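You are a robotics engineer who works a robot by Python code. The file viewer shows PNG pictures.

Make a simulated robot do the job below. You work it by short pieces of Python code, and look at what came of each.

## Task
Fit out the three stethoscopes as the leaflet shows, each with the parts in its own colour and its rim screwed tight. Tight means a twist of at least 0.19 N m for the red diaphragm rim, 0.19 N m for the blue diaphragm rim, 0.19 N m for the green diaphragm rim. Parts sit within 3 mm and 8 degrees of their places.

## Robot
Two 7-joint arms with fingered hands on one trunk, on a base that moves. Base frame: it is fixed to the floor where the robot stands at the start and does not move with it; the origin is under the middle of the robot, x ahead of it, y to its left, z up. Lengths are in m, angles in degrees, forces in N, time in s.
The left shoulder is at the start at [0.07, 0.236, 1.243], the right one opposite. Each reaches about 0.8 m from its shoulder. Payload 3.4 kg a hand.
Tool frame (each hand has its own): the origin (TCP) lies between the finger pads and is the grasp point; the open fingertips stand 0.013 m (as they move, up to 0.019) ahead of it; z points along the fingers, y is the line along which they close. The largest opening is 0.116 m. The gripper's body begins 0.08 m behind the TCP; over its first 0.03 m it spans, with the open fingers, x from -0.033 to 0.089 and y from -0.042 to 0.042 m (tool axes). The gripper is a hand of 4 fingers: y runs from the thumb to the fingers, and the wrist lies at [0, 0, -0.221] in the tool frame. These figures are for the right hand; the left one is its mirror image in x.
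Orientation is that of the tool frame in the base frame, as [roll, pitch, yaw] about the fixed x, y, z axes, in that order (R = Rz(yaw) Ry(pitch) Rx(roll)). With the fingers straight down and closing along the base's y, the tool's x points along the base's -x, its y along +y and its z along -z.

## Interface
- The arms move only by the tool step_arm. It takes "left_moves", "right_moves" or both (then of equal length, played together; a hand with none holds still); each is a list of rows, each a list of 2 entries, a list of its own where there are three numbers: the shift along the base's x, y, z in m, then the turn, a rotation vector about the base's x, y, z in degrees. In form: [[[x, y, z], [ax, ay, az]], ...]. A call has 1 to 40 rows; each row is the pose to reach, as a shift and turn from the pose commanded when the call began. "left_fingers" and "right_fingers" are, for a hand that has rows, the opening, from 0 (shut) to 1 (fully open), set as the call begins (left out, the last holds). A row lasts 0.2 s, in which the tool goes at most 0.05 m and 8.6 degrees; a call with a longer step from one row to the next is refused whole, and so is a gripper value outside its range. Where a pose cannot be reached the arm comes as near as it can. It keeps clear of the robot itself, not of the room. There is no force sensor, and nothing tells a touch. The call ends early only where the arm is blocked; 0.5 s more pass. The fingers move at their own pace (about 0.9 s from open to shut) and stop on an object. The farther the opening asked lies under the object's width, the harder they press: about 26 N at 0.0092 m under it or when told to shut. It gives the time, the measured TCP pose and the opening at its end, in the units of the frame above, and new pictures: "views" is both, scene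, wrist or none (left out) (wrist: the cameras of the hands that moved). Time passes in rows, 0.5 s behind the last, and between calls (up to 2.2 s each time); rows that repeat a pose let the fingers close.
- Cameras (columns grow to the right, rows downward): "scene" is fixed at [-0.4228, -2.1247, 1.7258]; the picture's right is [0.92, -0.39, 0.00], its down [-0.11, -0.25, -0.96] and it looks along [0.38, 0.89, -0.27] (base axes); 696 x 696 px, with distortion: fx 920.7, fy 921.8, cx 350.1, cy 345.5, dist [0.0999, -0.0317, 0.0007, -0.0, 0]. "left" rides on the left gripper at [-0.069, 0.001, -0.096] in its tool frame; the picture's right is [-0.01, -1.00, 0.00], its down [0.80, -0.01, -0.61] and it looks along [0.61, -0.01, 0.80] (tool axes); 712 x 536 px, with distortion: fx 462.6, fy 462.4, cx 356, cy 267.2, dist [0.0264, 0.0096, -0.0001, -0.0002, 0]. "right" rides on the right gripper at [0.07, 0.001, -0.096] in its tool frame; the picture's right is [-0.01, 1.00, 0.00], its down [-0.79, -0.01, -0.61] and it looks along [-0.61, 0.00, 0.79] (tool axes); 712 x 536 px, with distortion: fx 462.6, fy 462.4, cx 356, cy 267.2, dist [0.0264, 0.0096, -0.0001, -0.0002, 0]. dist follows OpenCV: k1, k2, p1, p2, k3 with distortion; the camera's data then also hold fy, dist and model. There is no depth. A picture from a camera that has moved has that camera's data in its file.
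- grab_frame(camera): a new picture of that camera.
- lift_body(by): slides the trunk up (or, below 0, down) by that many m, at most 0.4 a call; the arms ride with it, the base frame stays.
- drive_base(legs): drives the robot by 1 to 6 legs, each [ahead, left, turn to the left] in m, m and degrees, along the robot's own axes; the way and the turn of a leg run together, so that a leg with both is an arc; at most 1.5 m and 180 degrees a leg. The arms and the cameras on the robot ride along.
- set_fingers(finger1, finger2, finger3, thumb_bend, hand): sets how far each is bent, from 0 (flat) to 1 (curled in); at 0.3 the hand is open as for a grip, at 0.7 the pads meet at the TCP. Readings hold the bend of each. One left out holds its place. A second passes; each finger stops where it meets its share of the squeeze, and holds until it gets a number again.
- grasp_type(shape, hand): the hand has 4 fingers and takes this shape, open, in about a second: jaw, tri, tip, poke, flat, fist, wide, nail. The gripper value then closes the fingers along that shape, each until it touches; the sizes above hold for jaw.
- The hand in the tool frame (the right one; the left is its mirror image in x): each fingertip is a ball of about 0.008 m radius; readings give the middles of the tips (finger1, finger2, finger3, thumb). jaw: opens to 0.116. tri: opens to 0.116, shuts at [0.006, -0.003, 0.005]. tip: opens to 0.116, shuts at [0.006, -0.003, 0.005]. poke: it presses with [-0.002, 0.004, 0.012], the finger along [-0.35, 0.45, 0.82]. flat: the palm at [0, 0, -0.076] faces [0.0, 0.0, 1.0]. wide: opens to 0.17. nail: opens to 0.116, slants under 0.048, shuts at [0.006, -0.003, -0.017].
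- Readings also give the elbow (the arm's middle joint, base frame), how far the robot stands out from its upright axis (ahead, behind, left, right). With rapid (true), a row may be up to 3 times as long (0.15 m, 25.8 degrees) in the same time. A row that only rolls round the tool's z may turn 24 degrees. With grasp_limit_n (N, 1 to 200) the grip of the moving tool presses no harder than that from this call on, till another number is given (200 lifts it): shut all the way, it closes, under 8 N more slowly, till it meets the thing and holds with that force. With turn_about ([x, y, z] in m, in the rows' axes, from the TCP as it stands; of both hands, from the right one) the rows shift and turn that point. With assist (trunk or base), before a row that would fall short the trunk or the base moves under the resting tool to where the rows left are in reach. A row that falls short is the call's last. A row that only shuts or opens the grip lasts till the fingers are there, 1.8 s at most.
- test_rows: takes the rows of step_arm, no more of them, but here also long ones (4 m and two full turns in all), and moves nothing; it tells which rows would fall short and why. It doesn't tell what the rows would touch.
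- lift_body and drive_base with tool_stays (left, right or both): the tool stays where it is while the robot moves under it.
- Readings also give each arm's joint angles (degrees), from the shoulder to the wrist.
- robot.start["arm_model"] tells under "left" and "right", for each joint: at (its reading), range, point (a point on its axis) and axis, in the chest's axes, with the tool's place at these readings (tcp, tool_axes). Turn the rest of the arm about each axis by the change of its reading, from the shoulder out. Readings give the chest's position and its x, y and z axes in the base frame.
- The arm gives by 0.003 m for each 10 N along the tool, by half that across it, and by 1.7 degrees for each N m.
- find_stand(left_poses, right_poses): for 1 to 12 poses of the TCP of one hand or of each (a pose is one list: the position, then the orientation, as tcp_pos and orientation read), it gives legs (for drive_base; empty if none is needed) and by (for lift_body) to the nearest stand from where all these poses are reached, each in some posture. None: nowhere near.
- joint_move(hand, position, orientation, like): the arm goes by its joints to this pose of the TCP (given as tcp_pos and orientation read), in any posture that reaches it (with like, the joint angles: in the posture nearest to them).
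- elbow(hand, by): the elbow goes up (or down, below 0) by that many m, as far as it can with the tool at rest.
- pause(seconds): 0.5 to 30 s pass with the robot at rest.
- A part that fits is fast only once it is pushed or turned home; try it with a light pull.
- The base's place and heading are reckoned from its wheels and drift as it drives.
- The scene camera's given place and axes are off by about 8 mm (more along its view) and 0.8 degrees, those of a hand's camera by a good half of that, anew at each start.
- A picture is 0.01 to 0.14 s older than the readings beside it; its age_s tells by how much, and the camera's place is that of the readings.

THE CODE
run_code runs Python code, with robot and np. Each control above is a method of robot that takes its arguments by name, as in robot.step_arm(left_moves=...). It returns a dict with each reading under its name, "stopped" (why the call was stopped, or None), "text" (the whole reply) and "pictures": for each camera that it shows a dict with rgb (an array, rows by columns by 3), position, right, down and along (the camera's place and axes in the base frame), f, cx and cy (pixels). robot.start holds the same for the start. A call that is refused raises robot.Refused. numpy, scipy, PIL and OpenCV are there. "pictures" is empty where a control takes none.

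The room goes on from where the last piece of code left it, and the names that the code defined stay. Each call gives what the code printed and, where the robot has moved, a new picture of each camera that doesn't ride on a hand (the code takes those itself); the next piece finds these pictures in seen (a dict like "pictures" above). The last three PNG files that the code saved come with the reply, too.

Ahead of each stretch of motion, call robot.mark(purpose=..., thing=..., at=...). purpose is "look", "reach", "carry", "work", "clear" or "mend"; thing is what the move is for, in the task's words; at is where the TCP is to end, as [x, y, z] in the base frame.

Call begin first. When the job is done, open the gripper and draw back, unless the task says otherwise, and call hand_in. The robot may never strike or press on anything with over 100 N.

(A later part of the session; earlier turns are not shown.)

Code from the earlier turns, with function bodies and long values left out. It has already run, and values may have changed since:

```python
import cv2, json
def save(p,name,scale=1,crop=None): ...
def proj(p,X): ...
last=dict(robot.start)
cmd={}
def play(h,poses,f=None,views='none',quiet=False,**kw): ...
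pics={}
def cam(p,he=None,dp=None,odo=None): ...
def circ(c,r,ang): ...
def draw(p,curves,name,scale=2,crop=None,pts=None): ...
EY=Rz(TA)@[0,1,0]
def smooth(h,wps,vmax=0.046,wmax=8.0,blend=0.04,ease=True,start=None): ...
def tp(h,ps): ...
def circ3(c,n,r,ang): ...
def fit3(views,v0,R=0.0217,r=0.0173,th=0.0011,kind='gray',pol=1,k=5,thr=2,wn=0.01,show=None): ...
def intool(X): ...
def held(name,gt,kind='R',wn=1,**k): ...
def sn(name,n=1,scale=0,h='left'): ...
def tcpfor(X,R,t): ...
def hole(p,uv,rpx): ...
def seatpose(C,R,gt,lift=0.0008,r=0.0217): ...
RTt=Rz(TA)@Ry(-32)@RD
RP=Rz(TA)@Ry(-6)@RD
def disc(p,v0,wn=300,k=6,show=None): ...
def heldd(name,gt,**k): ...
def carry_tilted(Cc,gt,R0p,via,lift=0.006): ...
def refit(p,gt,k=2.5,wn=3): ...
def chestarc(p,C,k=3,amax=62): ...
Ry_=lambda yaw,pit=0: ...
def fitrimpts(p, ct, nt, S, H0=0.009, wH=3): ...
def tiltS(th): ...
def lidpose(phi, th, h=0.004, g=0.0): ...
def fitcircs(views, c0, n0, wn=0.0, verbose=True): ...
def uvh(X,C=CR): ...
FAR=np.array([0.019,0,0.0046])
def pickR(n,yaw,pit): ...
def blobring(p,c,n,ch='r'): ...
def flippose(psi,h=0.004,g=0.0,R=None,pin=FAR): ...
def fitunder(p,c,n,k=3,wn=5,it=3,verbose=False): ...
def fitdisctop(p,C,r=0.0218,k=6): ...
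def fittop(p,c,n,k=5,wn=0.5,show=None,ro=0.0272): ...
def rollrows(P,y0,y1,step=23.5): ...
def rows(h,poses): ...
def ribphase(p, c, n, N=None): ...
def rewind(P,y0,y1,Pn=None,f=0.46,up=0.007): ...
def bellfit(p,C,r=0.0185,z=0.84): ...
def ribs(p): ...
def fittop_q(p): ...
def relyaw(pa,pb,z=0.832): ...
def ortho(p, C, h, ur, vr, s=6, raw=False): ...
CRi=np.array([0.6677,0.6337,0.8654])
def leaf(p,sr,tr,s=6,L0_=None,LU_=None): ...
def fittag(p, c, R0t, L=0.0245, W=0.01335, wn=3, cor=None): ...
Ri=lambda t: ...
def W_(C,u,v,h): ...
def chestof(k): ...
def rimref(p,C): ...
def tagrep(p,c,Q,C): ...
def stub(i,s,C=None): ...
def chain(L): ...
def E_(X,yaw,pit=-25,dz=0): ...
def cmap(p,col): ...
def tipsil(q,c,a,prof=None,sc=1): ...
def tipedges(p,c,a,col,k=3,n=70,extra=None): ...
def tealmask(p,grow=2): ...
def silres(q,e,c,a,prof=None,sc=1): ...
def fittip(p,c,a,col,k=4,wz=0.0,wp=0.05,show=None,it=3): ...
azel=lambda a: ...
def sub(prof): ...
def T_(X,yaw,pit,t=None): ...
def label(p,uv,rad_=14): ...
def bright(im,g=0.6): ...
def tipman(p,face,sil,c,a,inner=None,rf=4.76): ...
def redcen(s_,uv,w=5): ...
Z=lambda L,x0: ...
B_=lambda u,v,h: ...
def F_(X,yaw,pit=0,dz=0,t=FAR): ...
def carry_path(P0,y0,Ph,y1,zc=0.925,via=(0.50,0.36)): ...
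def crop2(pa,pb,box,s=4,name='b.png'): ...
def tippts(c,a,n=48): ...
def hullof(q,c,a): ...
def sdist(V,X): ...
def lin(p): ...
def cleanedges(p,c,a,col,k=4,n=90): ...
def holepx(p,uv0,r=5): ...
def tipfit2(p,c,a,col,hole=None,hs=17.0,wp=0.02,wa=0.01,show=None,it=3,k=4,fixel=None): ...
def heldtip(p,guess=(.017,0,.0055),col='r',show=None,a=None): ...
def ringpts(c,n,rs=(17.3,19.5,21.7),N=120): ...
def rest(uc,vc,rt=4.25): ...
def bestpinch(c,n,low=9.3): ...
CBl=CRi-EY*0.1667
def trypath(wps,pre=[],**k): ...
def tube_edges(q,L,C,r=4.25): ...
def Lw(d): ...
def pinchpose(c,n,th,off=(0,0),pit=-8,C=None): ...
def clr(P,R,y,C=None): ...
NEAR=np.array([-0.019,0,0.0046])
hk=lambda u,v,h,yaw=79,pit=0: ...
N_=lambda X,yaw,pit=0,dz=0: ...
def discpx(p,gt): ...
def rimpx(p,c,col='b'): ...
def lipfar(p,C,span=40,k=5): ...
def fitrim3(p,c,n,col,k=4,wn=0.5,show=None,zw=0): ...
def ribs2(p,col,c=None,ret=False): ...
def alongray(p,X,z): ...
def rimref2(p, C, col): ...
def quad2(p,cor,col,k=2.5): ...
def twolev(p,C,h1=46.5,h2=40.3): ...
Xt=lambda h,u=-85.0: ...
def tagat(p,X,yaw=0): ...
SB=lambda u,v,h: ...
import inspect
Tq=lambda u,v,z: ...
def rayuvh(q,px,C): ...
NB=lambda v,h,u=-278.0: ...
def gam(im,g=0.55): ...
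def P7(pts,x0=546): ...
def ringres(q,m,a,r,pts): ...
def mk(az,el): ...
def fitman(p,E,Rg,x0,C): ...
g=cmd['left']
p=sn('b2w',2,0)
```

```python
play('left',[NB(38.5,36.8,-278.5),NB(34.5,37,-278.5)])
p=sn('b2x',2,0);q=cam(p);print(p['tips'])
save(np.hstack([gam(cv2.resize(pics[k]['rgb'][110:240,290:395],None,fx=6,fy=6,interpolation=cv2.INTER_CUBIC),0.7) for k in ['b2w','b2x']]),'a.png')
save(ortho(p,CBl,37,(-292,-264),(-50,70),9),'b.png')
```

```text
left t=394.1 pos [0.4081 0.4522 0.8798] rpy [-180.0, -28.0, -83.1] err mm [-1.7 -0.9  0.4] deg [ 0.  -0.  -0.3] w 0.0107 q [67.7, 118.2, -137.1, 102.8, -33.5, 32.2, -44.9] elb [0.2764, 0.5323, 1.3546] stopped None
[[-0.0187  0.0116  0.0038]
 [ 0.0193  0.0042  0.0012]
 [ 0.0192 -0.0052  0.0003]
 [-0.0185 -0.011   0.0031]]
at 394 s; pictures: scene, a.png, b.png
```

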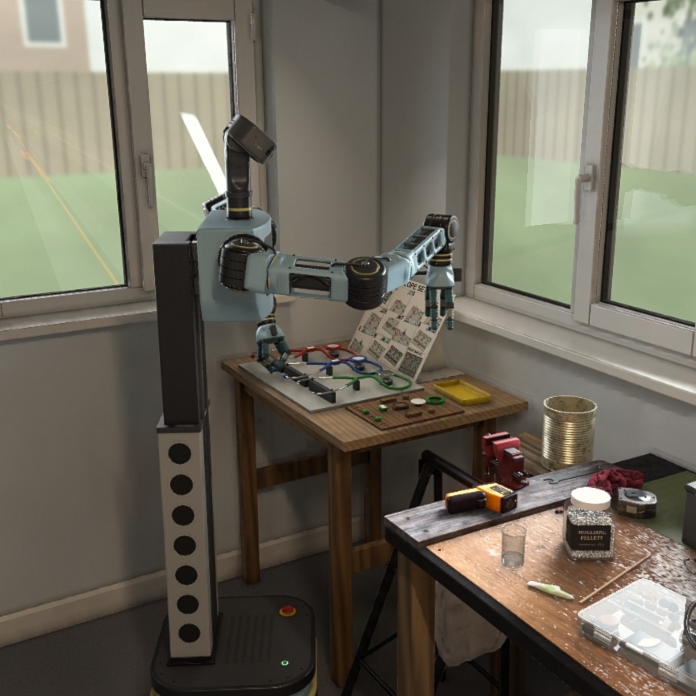

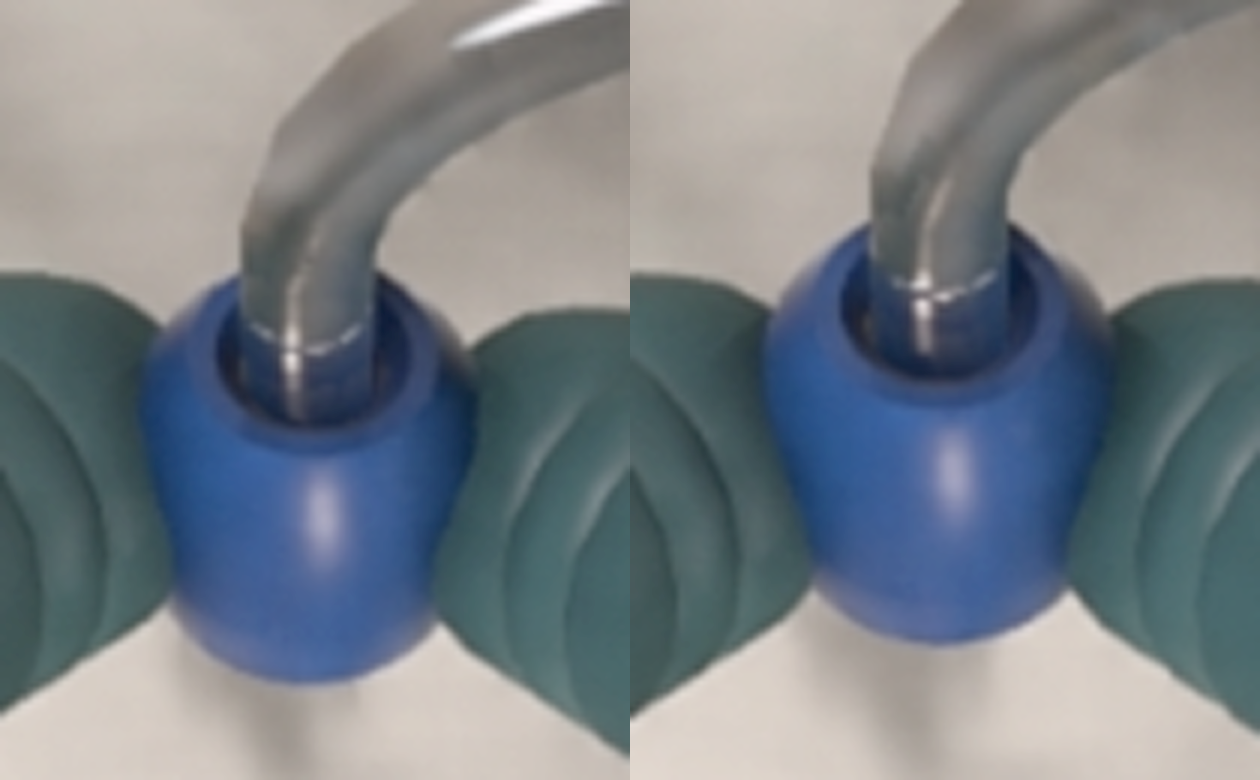

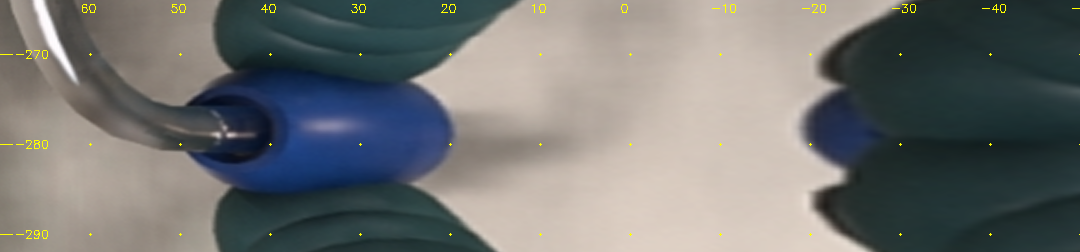

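```python
play('left',[NB(31.2,37,-278.5)])
p=sn('b2y',2,0);q=cam(p);print(p['tips'])
save(np.hstack([gam(cv2.resize(pics[k]['rgb'][100:230,290:395],None,fx=6,fy=6,interpolation=cv2.INTER_CUBIC),0.7) for k in ['b2x','b2y']]),'a.png')
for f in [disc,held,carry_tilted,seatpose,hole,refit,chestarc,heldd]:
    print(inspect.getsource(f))
print(RP,RTt,R0p)
```

```text
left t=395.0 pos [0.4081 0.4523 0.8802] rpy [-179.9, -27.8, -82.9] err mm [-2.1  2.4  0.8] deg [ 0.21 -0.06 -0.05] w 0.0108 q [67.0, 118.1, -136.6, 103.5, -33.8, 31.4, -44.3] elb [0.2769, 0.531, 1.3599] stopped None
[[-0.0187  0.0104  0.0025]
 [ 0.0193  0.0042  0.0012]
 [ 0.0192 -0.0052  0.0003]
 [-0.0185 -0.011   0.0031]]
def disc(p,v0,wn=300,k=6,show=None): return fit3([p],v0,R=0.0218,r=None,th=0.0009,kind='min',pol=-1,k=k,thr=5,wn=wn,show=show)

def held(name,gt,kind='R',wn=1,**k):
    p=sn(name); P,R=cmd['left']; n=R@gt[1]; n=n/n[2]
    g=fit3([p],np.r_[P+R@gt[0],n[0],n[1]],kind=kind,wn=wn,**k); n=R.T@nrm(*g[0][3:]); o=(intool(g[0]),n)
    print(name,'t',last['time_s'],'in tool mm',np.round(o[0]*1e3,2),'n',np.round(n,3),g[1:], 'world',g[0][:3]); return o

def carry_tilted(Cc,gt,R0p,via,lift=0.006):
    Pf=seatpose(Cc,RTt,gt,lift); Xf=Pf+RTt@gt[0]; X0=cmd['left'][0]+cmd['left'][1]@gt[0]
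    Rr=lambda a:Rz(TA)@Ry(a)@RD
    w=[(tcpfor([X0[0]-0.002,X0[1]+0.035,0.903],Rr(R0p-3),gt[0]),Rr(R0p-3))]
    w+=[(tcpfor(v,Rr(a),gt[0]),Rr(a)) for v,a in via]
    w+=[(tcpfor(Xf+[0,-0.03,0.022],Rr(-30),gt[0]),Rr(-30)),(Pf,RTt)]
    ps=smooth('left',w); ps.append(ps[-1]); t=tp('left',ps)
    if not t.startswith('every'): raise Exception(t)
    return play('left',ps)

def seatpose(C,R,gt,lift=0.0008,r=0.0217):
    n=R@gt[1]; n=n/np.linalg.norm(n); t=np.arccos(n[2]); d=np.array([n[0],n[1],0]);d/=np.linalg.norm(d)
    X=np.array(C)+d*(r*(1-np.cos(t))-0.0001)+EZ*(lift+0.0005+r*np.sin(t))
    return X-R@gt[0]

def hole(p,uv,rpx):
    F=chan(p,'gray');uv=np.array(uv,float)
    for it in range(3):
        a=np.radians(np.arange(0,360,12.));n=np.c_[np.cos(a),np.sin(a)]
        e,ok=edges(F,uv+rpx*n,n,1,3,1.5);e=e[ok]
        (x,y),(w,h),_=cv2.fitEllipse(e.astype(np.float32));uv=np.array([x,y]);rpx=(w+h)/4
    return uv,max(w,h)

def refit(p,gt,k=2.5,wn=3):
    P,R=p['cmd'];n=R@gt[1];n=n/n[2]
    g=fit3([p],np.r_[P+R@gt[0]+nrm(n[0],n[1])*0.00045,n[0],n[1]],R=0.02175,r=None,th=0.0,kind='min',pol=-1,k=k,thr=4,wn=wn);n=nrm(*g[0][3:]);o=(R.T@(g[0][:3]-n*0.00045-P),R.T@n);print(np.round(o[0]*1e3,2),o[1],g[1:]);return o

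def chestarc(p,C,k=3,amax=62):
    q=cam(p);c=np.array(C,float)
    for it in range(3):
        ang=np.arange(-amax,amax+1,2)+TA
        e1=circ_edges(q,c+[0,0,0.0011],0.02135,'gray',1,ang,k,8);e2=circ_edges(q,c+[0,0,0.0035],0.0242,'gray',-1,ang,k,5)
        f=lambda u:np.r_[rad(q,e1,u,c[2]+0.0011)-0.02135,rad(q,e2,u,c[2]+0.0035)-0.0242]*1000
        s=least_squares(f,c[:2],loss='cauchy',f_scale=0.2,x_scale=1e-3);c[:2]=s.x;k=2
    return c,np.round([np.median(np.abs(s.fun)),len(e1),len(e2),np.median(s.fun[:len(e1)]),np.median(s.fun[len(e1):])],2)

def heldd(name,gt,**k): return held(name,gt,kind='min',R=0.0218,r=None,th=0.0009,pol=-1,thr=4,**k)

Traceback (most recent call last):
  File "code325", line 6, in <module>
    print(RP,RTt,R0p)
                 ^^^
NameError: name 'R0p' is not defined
at 395 s; pictures: scene, a.png
```

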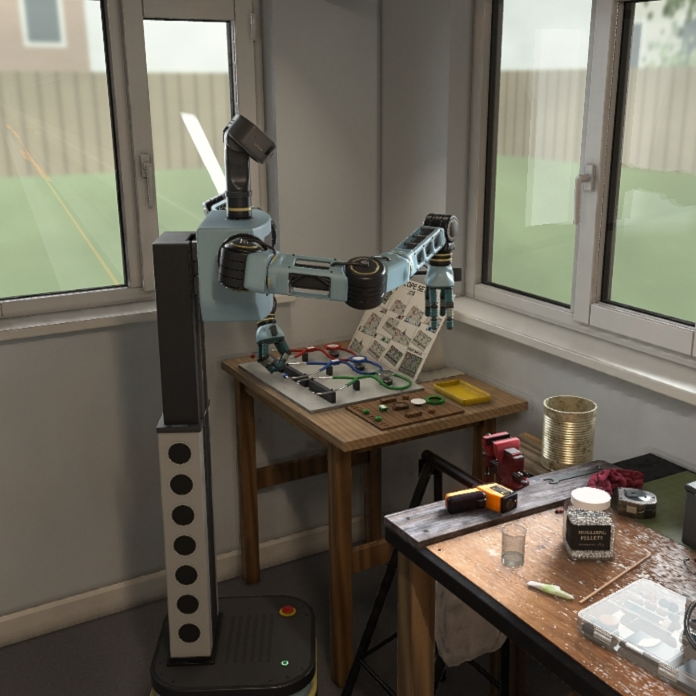

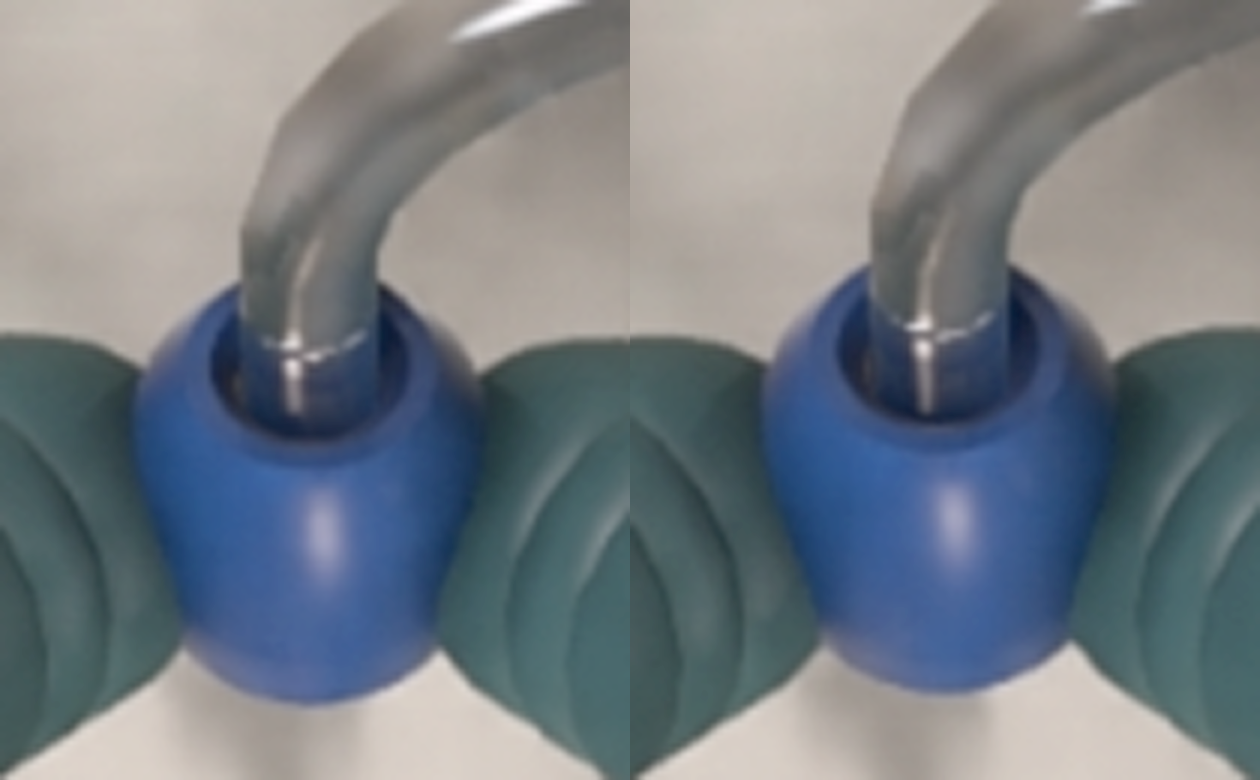

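```python
import linecache
ks=sorted([k for k in linecache.cache if str(k).startswith('code')],key=lambda s:int(s[4:]) if s[4:].isdigit() else 0)
print(ks[:3],ks[-3:],len(ks))
cells={int(k[4:]):''.join(linecache.cache[k][2]) for k in ks if k[4:].isdigit()}
for n,s in cells.items():
    if 'robot.mark' in s and n>200:
        import re
        print(n,[m[:90] for m in re.findall(r"robot\.mark\((.*)",s)])
```

```text
['code0', 'code1', 'code2'] ['code324', 'code325', 'code326'] 327
207 ["purpose='carry',thing='second red ear tip',at=[float(x) for x in np.round(F_(W_(CRi,-278.5"]
215 ["purpose='work',thing='second red ear tip',at=[float(x) for x in np.round(F_(W_(CRi,-278.1,"]
228 ["purpose='mend',thing='fallen gasket for the blue stethoscope',at=[float(x) for x in np.rou"]
237 ["purpose='reach',thing='gasket for the blue stethoscope',at=[float(x) for x in np.round(N_("]
238 ["purpose='carry',thing='gasket for the blue stethoscope',at=[float(x) for x in np.round(N_("]
242 ["purpose='clear',thing='gasket for the blue stethoscope',at=[float(x) for x in Ps])"]
243 ["purpose='clear',thing='gasket for the blue stethoscope',at=[float(x) for x in Ps])"]
244 ["purpose='clear',thing='gasket for the blue stethoscope',at=[float(x) for x in Ps])"]
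246 ["purpose='reach',thing='diaphragm for the blue stethoscope',at=[float(x) for x in np.round("]
249 ["purpose='carry',thing='diaphragm for the blue stethoscope',at=[float(x) for x in np.round("]
252 ["purpose='clear',thing='diaphragm for the blue stethoscope',at=[float(x) for x in P])"]
253 ["purpose='clear',thing='diaphragm for the blue stethoscope',at=[float(x) for x in P])"]
257 ["purpose='reach',thing='blue diaphragm rim',at=[float(x) for x in np.round(cr+[0,0,0.004],4"]
260 ["purpose='carry',thing='blue diaphragm rim',at=[float(x) for x in np.round(Cb+[0,0,0.0125],"]
264 ["purpose='work',thing='blue diaphragm rim',at=[float(x) for x in Pl])"]
272 ["purpose='reach',thing='blue name tag',at=[float(x) for x in np.round(F_(Xg,yawT,PT)[0],4)]"]
275 ["purpose='mend',thing='blue name tag',at=[float(x) for x in np.round(F_(Xg,yawT,PT,0.012)[0"]
277 ["purpose='reach',thing='blue name tag',at=[float(x) for x in np.round(F_(Xg,yawT,PT)[0],4)]"]
278 ["purpose='carry',thing='blue name tag',at=[float(x) for x in np.round(F_(W_(Cb,-93,0,43),0,"]
284 ["purpose='work',thing='blue name tag',at=[float(x) for x in np.round(F_(Xt(50),0,PT)[0],4)]"]
288 ["purpose='reach',thing='first blue ear tip',at=[float(x) for x in np.round(F_(tA,yA,-28)[0]"]
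291 ["purpose='carry',thing='first blue ear tip',at=[float(x) for x in np.round(F_(SB(-277.5,-28"]
294 ["purpose='work',thing='first blue ear tip',at=[float(x) for x in np.round(F_(SB(-277.8,-37,"]
302 ["purpose='reach',thing='second blue ear tip',at=N_(tB,yB,28)[0].tolist())"]
311 ["purpose='carry',thing='second blue ear tip',at=N_(SB(-278,29.3,43),90,28)[0].tolist())"]
320 ["purpose='work',thing='second blue ear tip onto its stub',at=NB(39,37)[0].tolist())"]
326 []
at 395 s; pictures: none, as the robot has not moved
```

```python
G0=np.array([0.658,0.090,0.8408]);CG=CRi-EY*0.3334;CG[2]=0.8665
for k,pp in pics.items():
    try:
        q=cam(pp);uv=proj(q,G0)[0];d=G0-q['position']
        if d@q['along']>0 and 60<uv[0]<650 and 60<uv[1]<480 and np.linalg.norm(d)<0.2:
            g=fit3([pp],np.r_[G0,0,0],kind='R',k=8,wn=300)
            print(k,np.round(uv),np.round(g[0][:3],4),g[1:])
    except Exception as e: print(k,'x')
P0,R0c=cmd['left']
w=[N_(SB(-277,30,72),90,26),N_((0.49,0.31,0.925),80,22),F_((0.60,0.16,0.925),35,8),F_(G0+[-0.003,0.01,0.045],2,0),F_(G0,0,0,0.014)]
ps=[(P0,R0c)]+smooth('left',w,blend=0.03)
print(len(ps),tp('left',ps))
gt=(np.array([0.019,0,0.0047]),np.array([0,0,-1.]))
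print(chain(ps+[F_(G0,0,0),F_(G0,0,0,0.06),F_(CG+[0,-0.03,0.035],0,-30),(seatpose(CG,RTt,gt),RTt)]))
for P,R in ps: print(np.round(P+R@FAR,3),np.round(P+R@NEAR,3))
```

```text
b2 [150. 164.] [0.655  0.09   0.8415] (0.072, 90)
b3 [101. 226.] [0.6578 0.0902 0.8404] (0.198, 53)
b4 [102. 241.] [0.6572 0.0903 0.8365] (0.06, 85)
b5 [128. 130.] [0.6579 0.0894 0.8403] (0.084, 148)
b6 [117. 140.] [0.6574 0.0898 0.8399] (0.081, 125)
b7 [119. 298.] [0.6595 0.0894 0.8416] (0.158, 44)
b8 [119. 298.] [0.6554 0.0896 0.8382] (0.104, 60)
b9 [154. 241.] [0.6579 0.0897 0.8403] (0.082, 89)
b10 [154. 241.] [0.6579 0.0896 0.8404] (0.078, 87)
n1 [547. 273.] [0.6576 0.0895 0.8405] (0.069, 73)
n2 [577. 328.] [0.656  0.0888 0.8377] (0.077, 68)
n3 [579. 332.] [0.6568 0.0891 0.8383] (0.09, 70)
n4 [579. 332.] [0.6564 0.0889 0.8381] (0.059, 69)
n5 [583. 338.] [0.6565 0.089  0.8382] (0.077, 56)
n6 [583. 338.] [0.6567 0.0894 0.8383] (0.069, 65)
n7 [574. 323.] [0.6576 0.0899 0.8399] (0.073, 82)
n8 [564. 304.] [0.6551 0.0891 0.837 ] (0.058, 62)
n9 [591. 255.] [0.6571 0.0899 0.8386] (0.056, 74)
n10 [591. 255.] [0.6564 0.089  0.8376] (0.038, 71)
n11 [573. 231.] [0.6567 0.0896 0.8387] (0.045, 79)
n12 [593. 258.] [0.6569 0.0896 0.839 ] (0.051, 69)
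n13 [597. 259.] [0.6564 0.0897 0.8385] (0.037, 75)
n14 [579. 234.] [0.6561 0.0889 0.8389] (0.037, 78)
n15 [564. 306.] [0.667  0.0939 0.8487] (0.311, 23)
n16 [562. 305.] [0.6669 0.0936 0.8486] (0.297, 26)
n17 [562. 305.] [0.6634 0.0932 0.8463] (0.16, 31)
n18 [555. 292.] [0.6562 0.0898 0.8377] (0.064, 50)
n19 [546. 276.] [0.6635 0.0933 0.846 ] (0.273, 56)
d1 [170. 415.] [0.6568 0.0894 0.8408] (0.1, 107)
d2 [157. 436.] [0.6549 0.09   0.8392] (0.085, 72)
d3 [157. 436.] [0.6544 0.0902 0.8389] (0.149, 68)
d4 [169. 409.] [0.6562 0.0902 0.8405] (0.08, 82)
t3 [78. 73.] [0.657  0.09   0.8408] (0.072, 109)
t4 [119.  85.] [0.6566 0.0899 0.8414] (0.084, 165)
t5 [119.  85.] [0.6567 0.09   0.8412] (0.081, 162)
t6 [119.  85.] [0.6567 0.0899 0.8412] (0.082, 163)
l1 [513. 413.] [0.6555 0.09   0.8409] (0.066, 75)
l2 [526. 434.] [0.6542 0.0901 0.8388] (0.06, 73)
l3 [529. 436.] [0.6552 0.0897 0.8397] (0.073, 66)
l4 [516. 404.] [0.6586 0.0912 0.8433] (0.106, 65)
p1 [487. 206.] [0.6571 0.09   0.8408] (0.055, 82)
p2 [507. 206.] [0.6563 0.0891 0.8406] (0.06, 91)
p3 [511. 204.] [0.6563 0.0899 0.8399] (0.065, 93)
18 every row is in reach
every row is in reach
[0.413 0.431 0.884] [0.408 0.464 0.866]
[0.414 0.429 0.907] [0.41  0.463 0.89 ]
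[0.429 0.4   0.922] [0.425 0.434 0.906]
[0.448 0.36  0.928] [0.446 0.394 0.912]
[0.466 0.321 0.933] [0.466 0.356 0.918]
[0.485 0.283 0.938] [0.486 0.318 0.924]
[0.503 0.258 0.937] [0.509 0.294 0.924]
[0.521 0.239 0.935] [0.531 0.274 0.923]
[0.539 0.221 0.933] [0.554 0.254 0.922]
[0.557 0.202 0.93 ] [0.577 0.233 0.922]
[0.576 0.183 0.928] [0.599 0.213 0.921]
[0.594 0.166 0.926] [0.621 0.192 0.92 ]
[0.608 0.15  0.919] [0.639 0.173 0.914]
[0.62  0.137 0.91 ] [0.653 0.155 0.907]
[0.633 0.123 0.901] [0.668 0.137 0.899]
[0.645 0.11  0.892] [0.682 0.119 0.891]
[0.656 0.096 0.873] [0.694 0.102 0.873]
[0.658 0.09  0.855] [0.696 0.095 0.855]
at 395 s; pictures: scene
```

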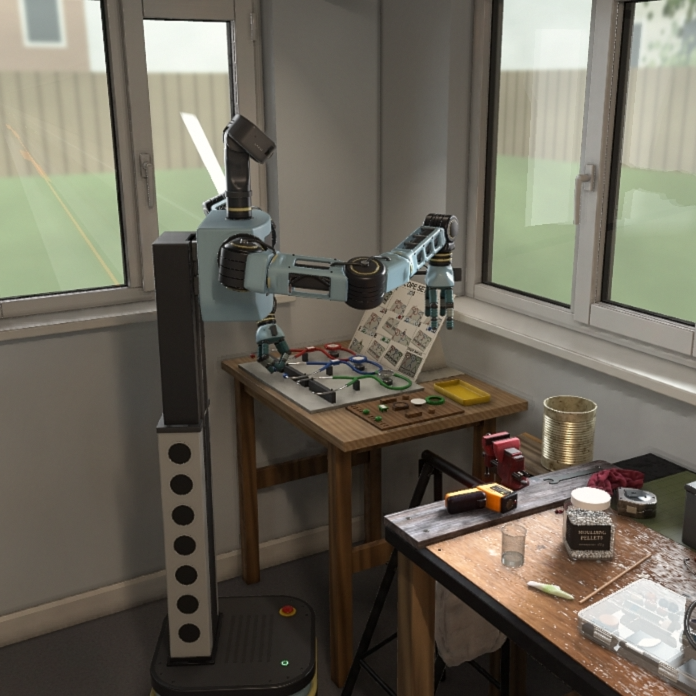

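```python
save(np.hstack([ortho(pics[k],CBl,34,(-300,-190),(-20,80),5) for k in ['p4','b2n']]),'a.png')
```

```text
at 395 s; pictures: a.png
```

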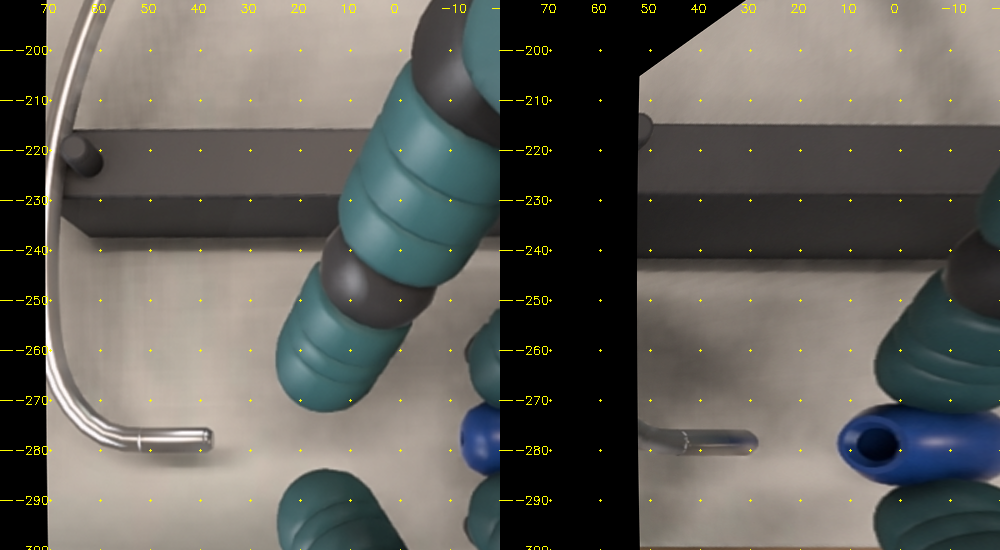

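```python
G0=np.array([0.657,0.090,0.8408])
g0=NB(34.3,37,-278.5)
ps=[g0]+smooth('left',[N_(SB(-277,31,72),90,26),N_((0.49,0.31,0.925),80,22),F_((0.60,0.16,0.925),35,8),F_(G0+[-0.003,0.01,0.045],2,0),F_(G0,0,0,0.014)],blend=0.03,start=g0)
ps=[g0]+ps
t=tp('left',ps);print(t,len(ps))
robot.mark(purpose='reach',thing='gasket for the green stethoscope',at=F_(G0,0,0)[0].round(4).tolist())
r=play('left',ps,0.43,grasp_limit_n=2)
p=sn('ga1',4,1.3)
g=fit3([p],np.r_[G0,0,0],kind='R',k=8,wn=300,show='c1.png');print(g,intool(g[0][:3])*1e3)
```

```text
every row is in reach 19
left t=399.3 pos [0.6722 0.0925 0.8575] rpy [179.8, 0.0, -172.9] err mm [-3.7  0.1 -1.9] deg [ 0.2   0.02 -0.1 ] w 0.0501 q [47.2, 37.2, -72.5, 78.3, -121.3, 73.9, -21.8] elb [0.5083, 0.3287, 1.1797] stopped None
(array([ 0.658 ,  0.0908,  0.8411, -0.    ,  0.    ]), 0.069, 177) [17.9323  0.6607 18.3248]
at 399 s; pictures: scene, ga1.png, c1.png
```

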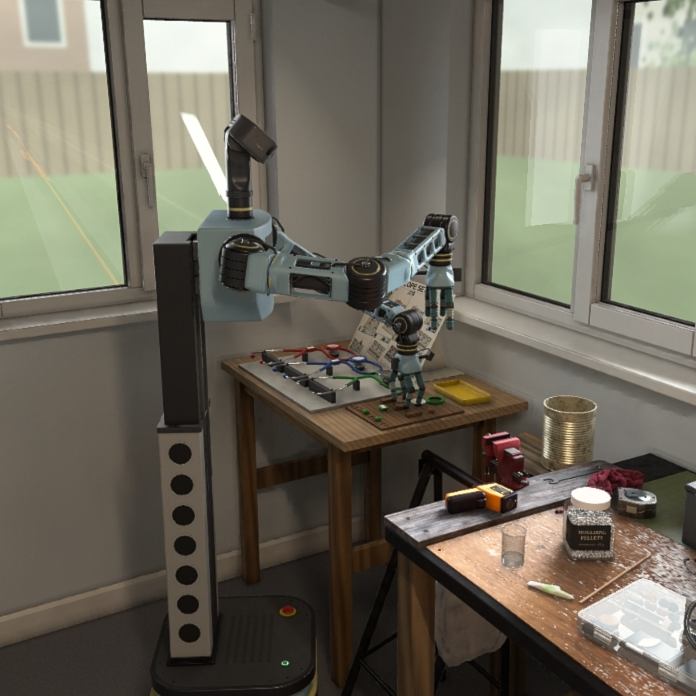

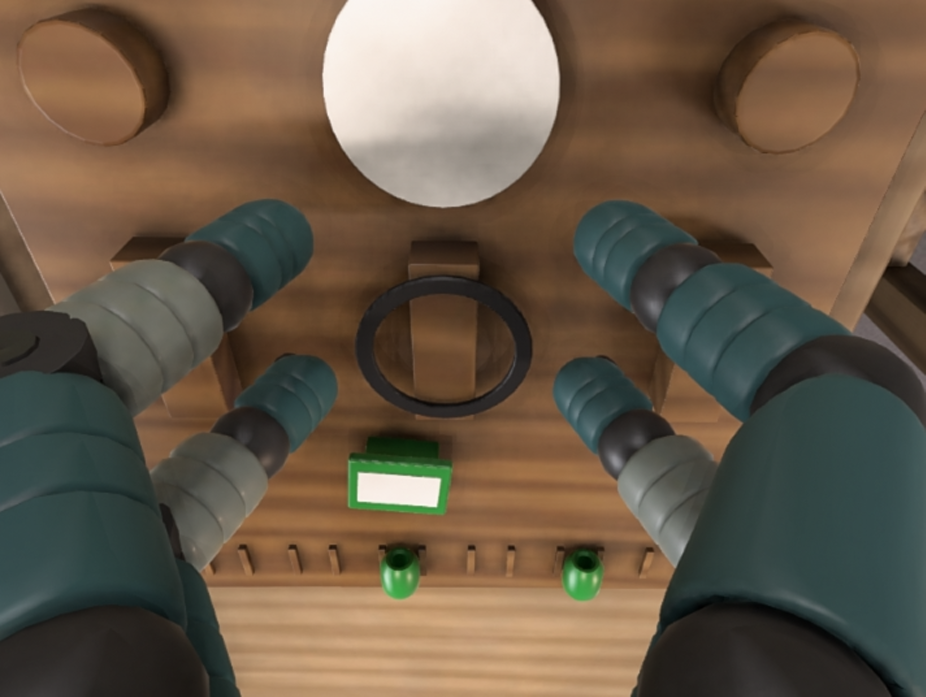

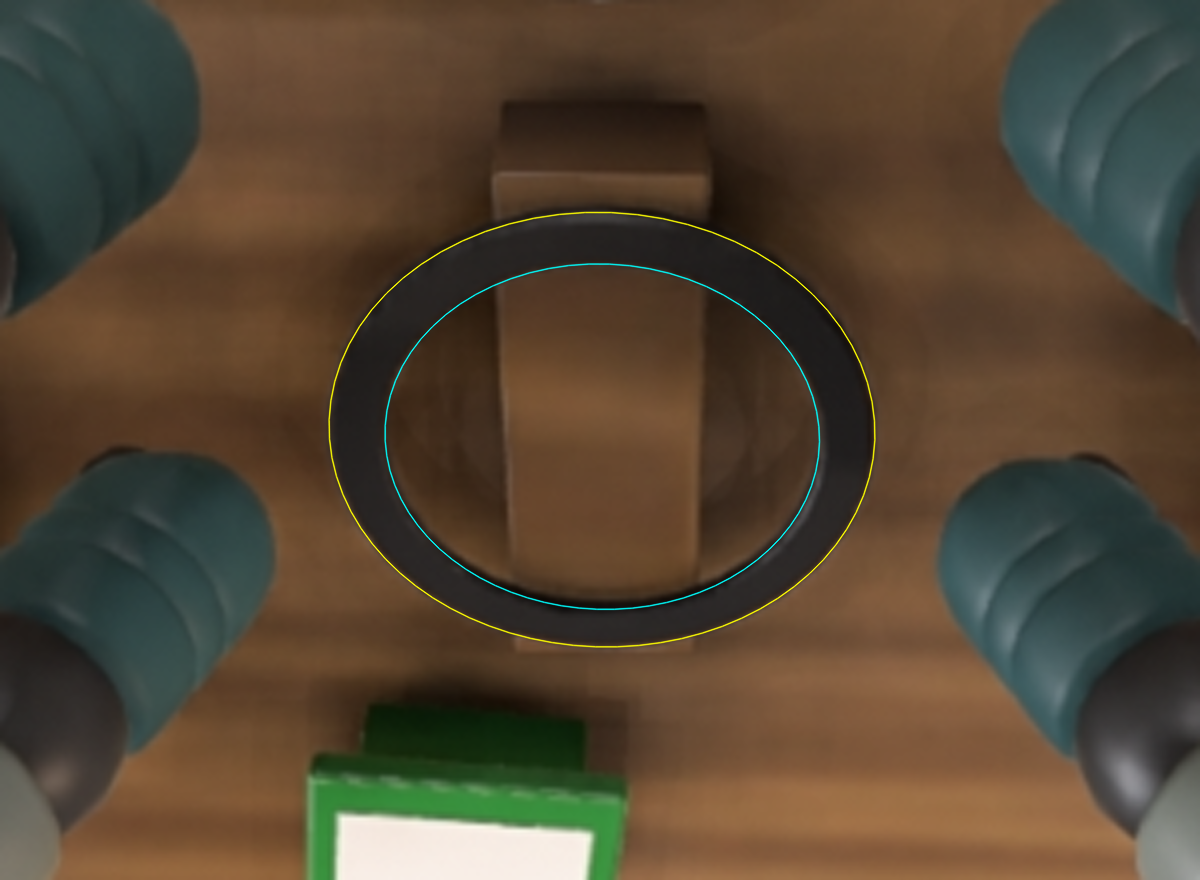

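```python
R0_=Ry_(0,0);want=np.array([0.019,0,0.0047])
P=tcpfor(g[0][:3],R0_,want)
r=play('left',[(P+[0,0,0.004],R0_),(P,R0_)])
p=sn('ga2',4)
g=fit3([p],g[0],kind='R',k=5,wn=300,show='c1.png');print(g,intool(g[0][:3])*1e3);print(p['tips'])
for k in ('n16','n17','n18','n19'):
    pp=pics[k];P_,R_=pp['cmd'];gg=fit3([pp],np.r_[P_+R_@want,0,0],kind='R',k=5,wn=300);print(k,(R_.T@(gg[0][:3]-P_)*1e3).round(2),gg[1:],pp['tips'][1:3].tolist())
```

```text
left t=400.3 pos [0.6734 0.0924 0.8441] rpy [179.8, 0.1, -172.9] err mm [-3.4 -0.8 -1.7] deg [ 0.21 -0.07 -0.1 ] w 0.0501 q [46.3, 36.1, -73.0, 75.6, -121.7, 71.9, -22.7] elb [0.5074, 0.3276, 1.1791] stopped None
(array([ 0.6583,  0.0902,  0.8419, -0.    ,  0.0001]), 0.071, 173) [18.7531 -0.6571  3.8294]
[[-0.0193  0.0327  0.0034]
 [ 0.0188  0.0331  0.0035]
 [ 0.019  -0.0329  0.0036]
 [-0.0187 -0.0331  0.0044]]
n16 [18.42  0.36  4.6 ] (0.058, 169) [[0.019, 0.0341, 0.0051], [0.0199, -0.034, 0.0041]]
n17 [18.64  0.03  4.46] (0.065, 148) [[0.0191, 0.0292, 0.0058], [0.0189, -0.0294, 0.0054]]
n18 [18.63  0.13  4.3 ] (0.08, 154) [[0.0191, 0.0292, 0.0058], [0.0189, -0.0294, 0.0054]]
n19 [18.66  0.04  4.17] (0.083, 149) [[0.0192, 0.0276, 0.0059], [0.0194, -0.0276, 0.0049]]
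at 400 s; pictures: scene, c1.png
```

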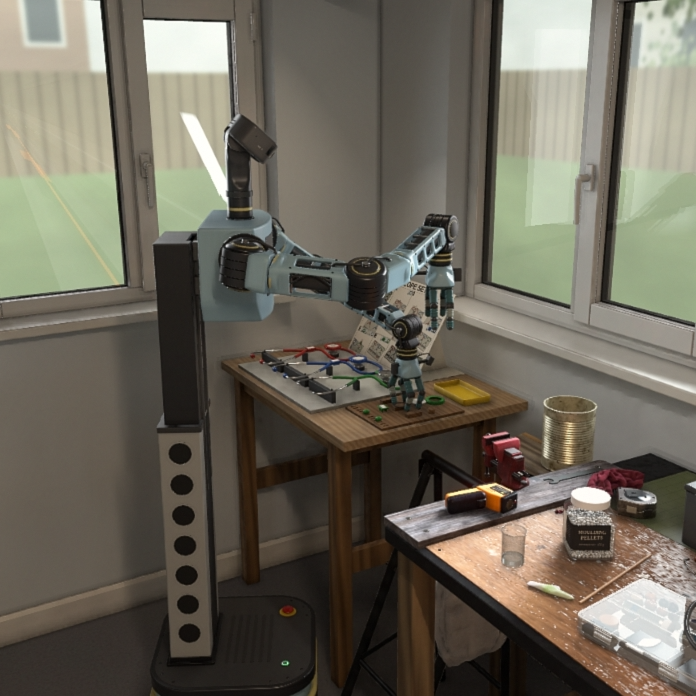

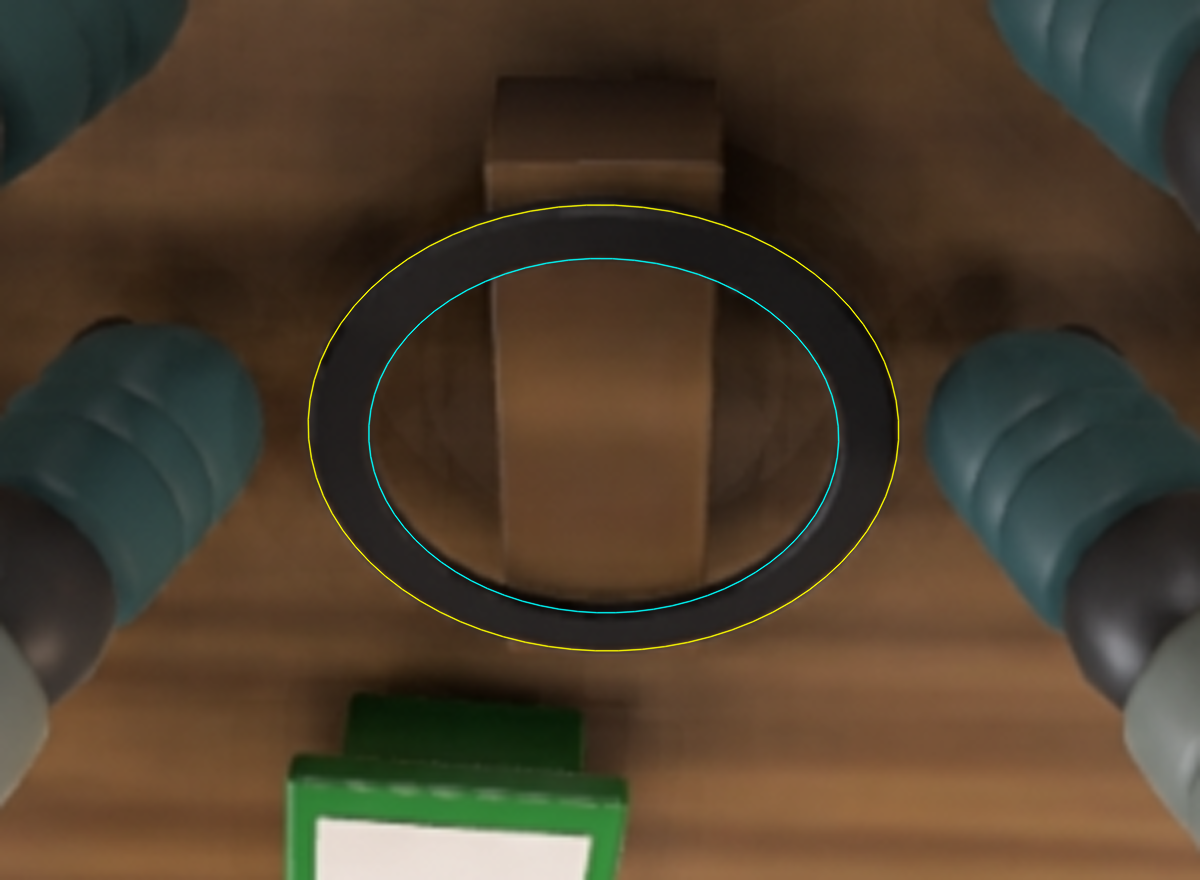

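```python
P=P+R0_@np.array([-0.0001,-0.0006,-0.0010])
r=play('left',[(P,R0_)])
p=sn('ga3',4)
g=fit3([p],g[0],kind='R',k=4,wn=300);it_=intool(g[0][:3]);print(g,it_*1e3)
if 0.0044<it_[2]<0.0052 and abs(it_[0]-0.019)<0.0009:
    r=play('left',[(P,R0_)],0.345,grasp_limit_n=2);print(last['left_fingertips'])
    gt=held('ga4',(it_,np.array([0,0,-1.])),show='c1.png')
```

```text
left t=400.8 pos [0.6742 0.0929 0.8455] rpy [179.8, 0.1, -172.9] err mm [-2.8  0.3 -1.3] deg [ 0.21 -0.07 -0.1 ] w 0.0501 q [46.5, 36.0, -73.0, 75.4, -121.7, 72.0, -22.8] elb [0.5098, 0.328, 1.1756] stopped None
(array([ 0.6578,  0.0904,  0.8423, -0.0001,  0.0002]), 0.08, 169) [19.3579  0.2787  4.5058]
left t=401.7 pos [0.6743 0.093  0.8458] rpy [179.8, 0.1, -172.9] err mm [-2.7  0.4 -1. ] deg [ 0.21 -0.07 -0.1 ] w 0.0402 q [46.5, 36.0, -73.0, 75.5, -121.7, 72.0, -22.8] elb [0.5098, 0.328, 1.1756] stopped None
[[-0.0198, 0.0282, 0.0049], [0.0184, 0.0286, 0.005], [0.0193, -0.0287, 0.0047], [-0.0182, -0.0283, 0.0048]]
ga4 t 401.7 in tool mm [19.61 -0.11  4.76] n [ 0.002 -0.002 -1.   ] (0.077, 151) world [0.6576 0.09   0.842 ]
at 402 s; pictures: scene, c1.png
```

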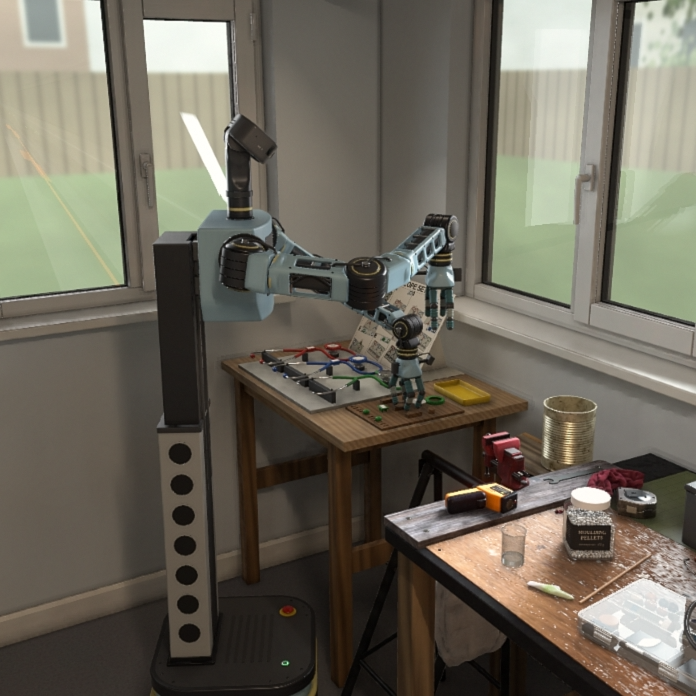

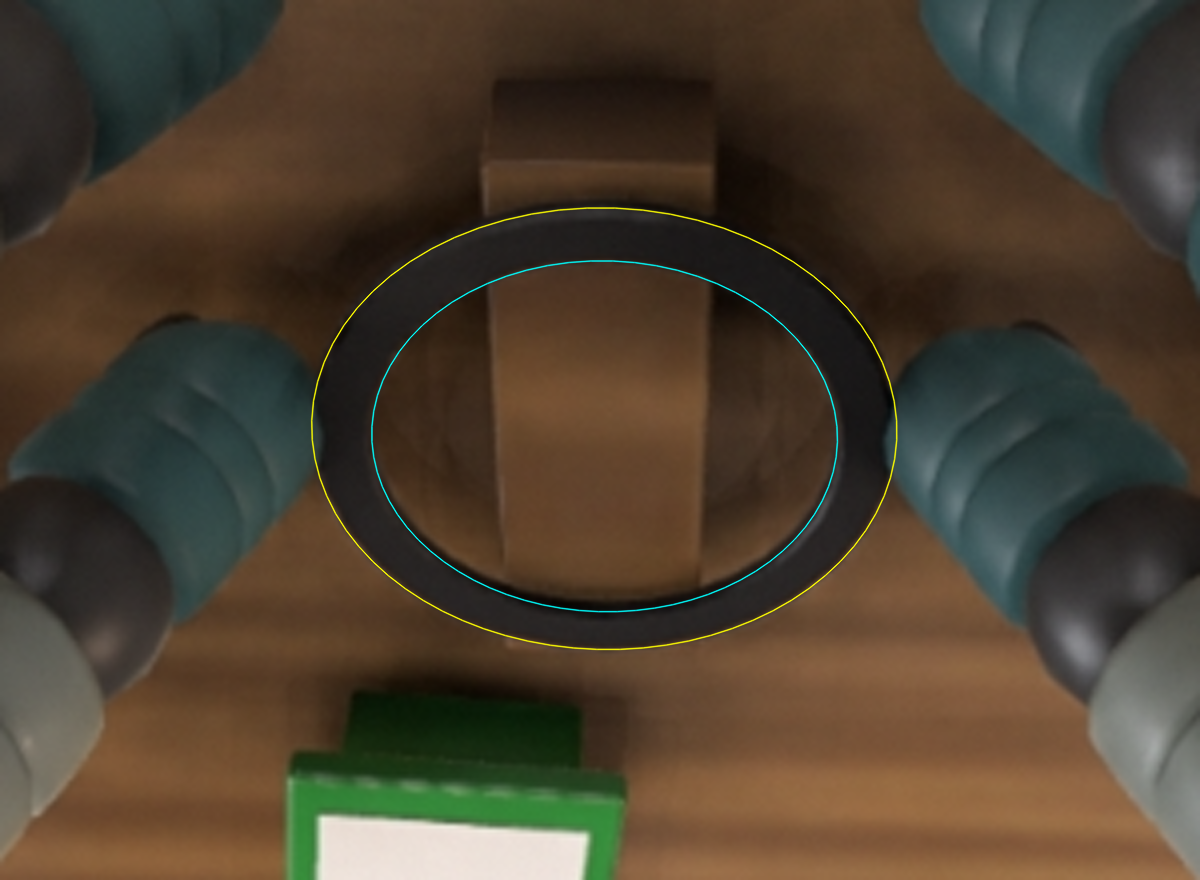

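```python
robot.mark(purpose='carry',thing='gasket for the green stethoscope',at=seatpose(CG,RTt,gt).round(4).tolist())
r=play('left',[(P+[0,0,z],R0_) for z in (0.003,0.008,0.015)]);print(r['left_fingertips'])
gt=held('ga5',gt,show='c1.png')
if abs(gt[0][2]-0.0047)<0.0009 and abs(gt[0][0]-0.0193)<0.0012 and gt[1][2]<-0.99:
    r=carry_tilted(CG,gt,0,[((0.683,0.205,0.910),-17)],lift=0.006)
    gt=held('ga6',gt,kind='gray',k=5)
    p=pics['ga6'];q=cam(p);n=RTt@gt[1];X=cmd['left'][0]+RTt@gt[0]
    draw(p,[proj(q,circ3(X,n,0.0217,np.arange(0,361,5))),proj(q,circ(CG+[0,0,.0035],0.0241,np.arange(0,361,5)))],'c2.png',5,(220,180,470,400),proj(q,CG))
```

```text
left t=403.0 pos [0.6742 0.0934 0.8618] rpy [179.8, 0.1, -172.9] err mm [-2.8  0.8  0. ] deg [ 0.21 -0.07 -0.1 ] w 0.0412 q [47.3, 37.6, -72.5, 78.6, -121.1, 73.9, -21.8] elb [0.5097, 0.333, 1.1834] stopped None
[[-0.0198, 0.0282, 0.0049], [0.0184, 0.0286, 0.005], [0.0193, -0.0287, 0.0047], [-0.0182, -0.0283, 0.0048]]
ga5 t 403.0 in tool mm [19.6   0.04  5.09] n [ 0.007 -0.001 -1.   ] (0.09, 146) world [0.6576 0.0902 0.8567]
left t=405.4 pos [0.7182 0.304  0.8989] rpy [-179.7, 32.0, -173.0] err mm [-1.9 -0.2 -0.4] deg [-0.25 -0.03 -0.36] w 0.0411 q [33.3, 76.5, -73.1, 105.9, -154.3, 48.2, -3.0] elb [0.4388, 0.4797, 1.2645] stopped None
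ga6 t 405.4 in tool mm [19.41 -0.44  4.14] n [ 0.01   0.003 -1.   ] (0.152, 137) world [0.706  0.302  0.8855]
at 405 s; pictures: scene, c1.png, c2.png
```

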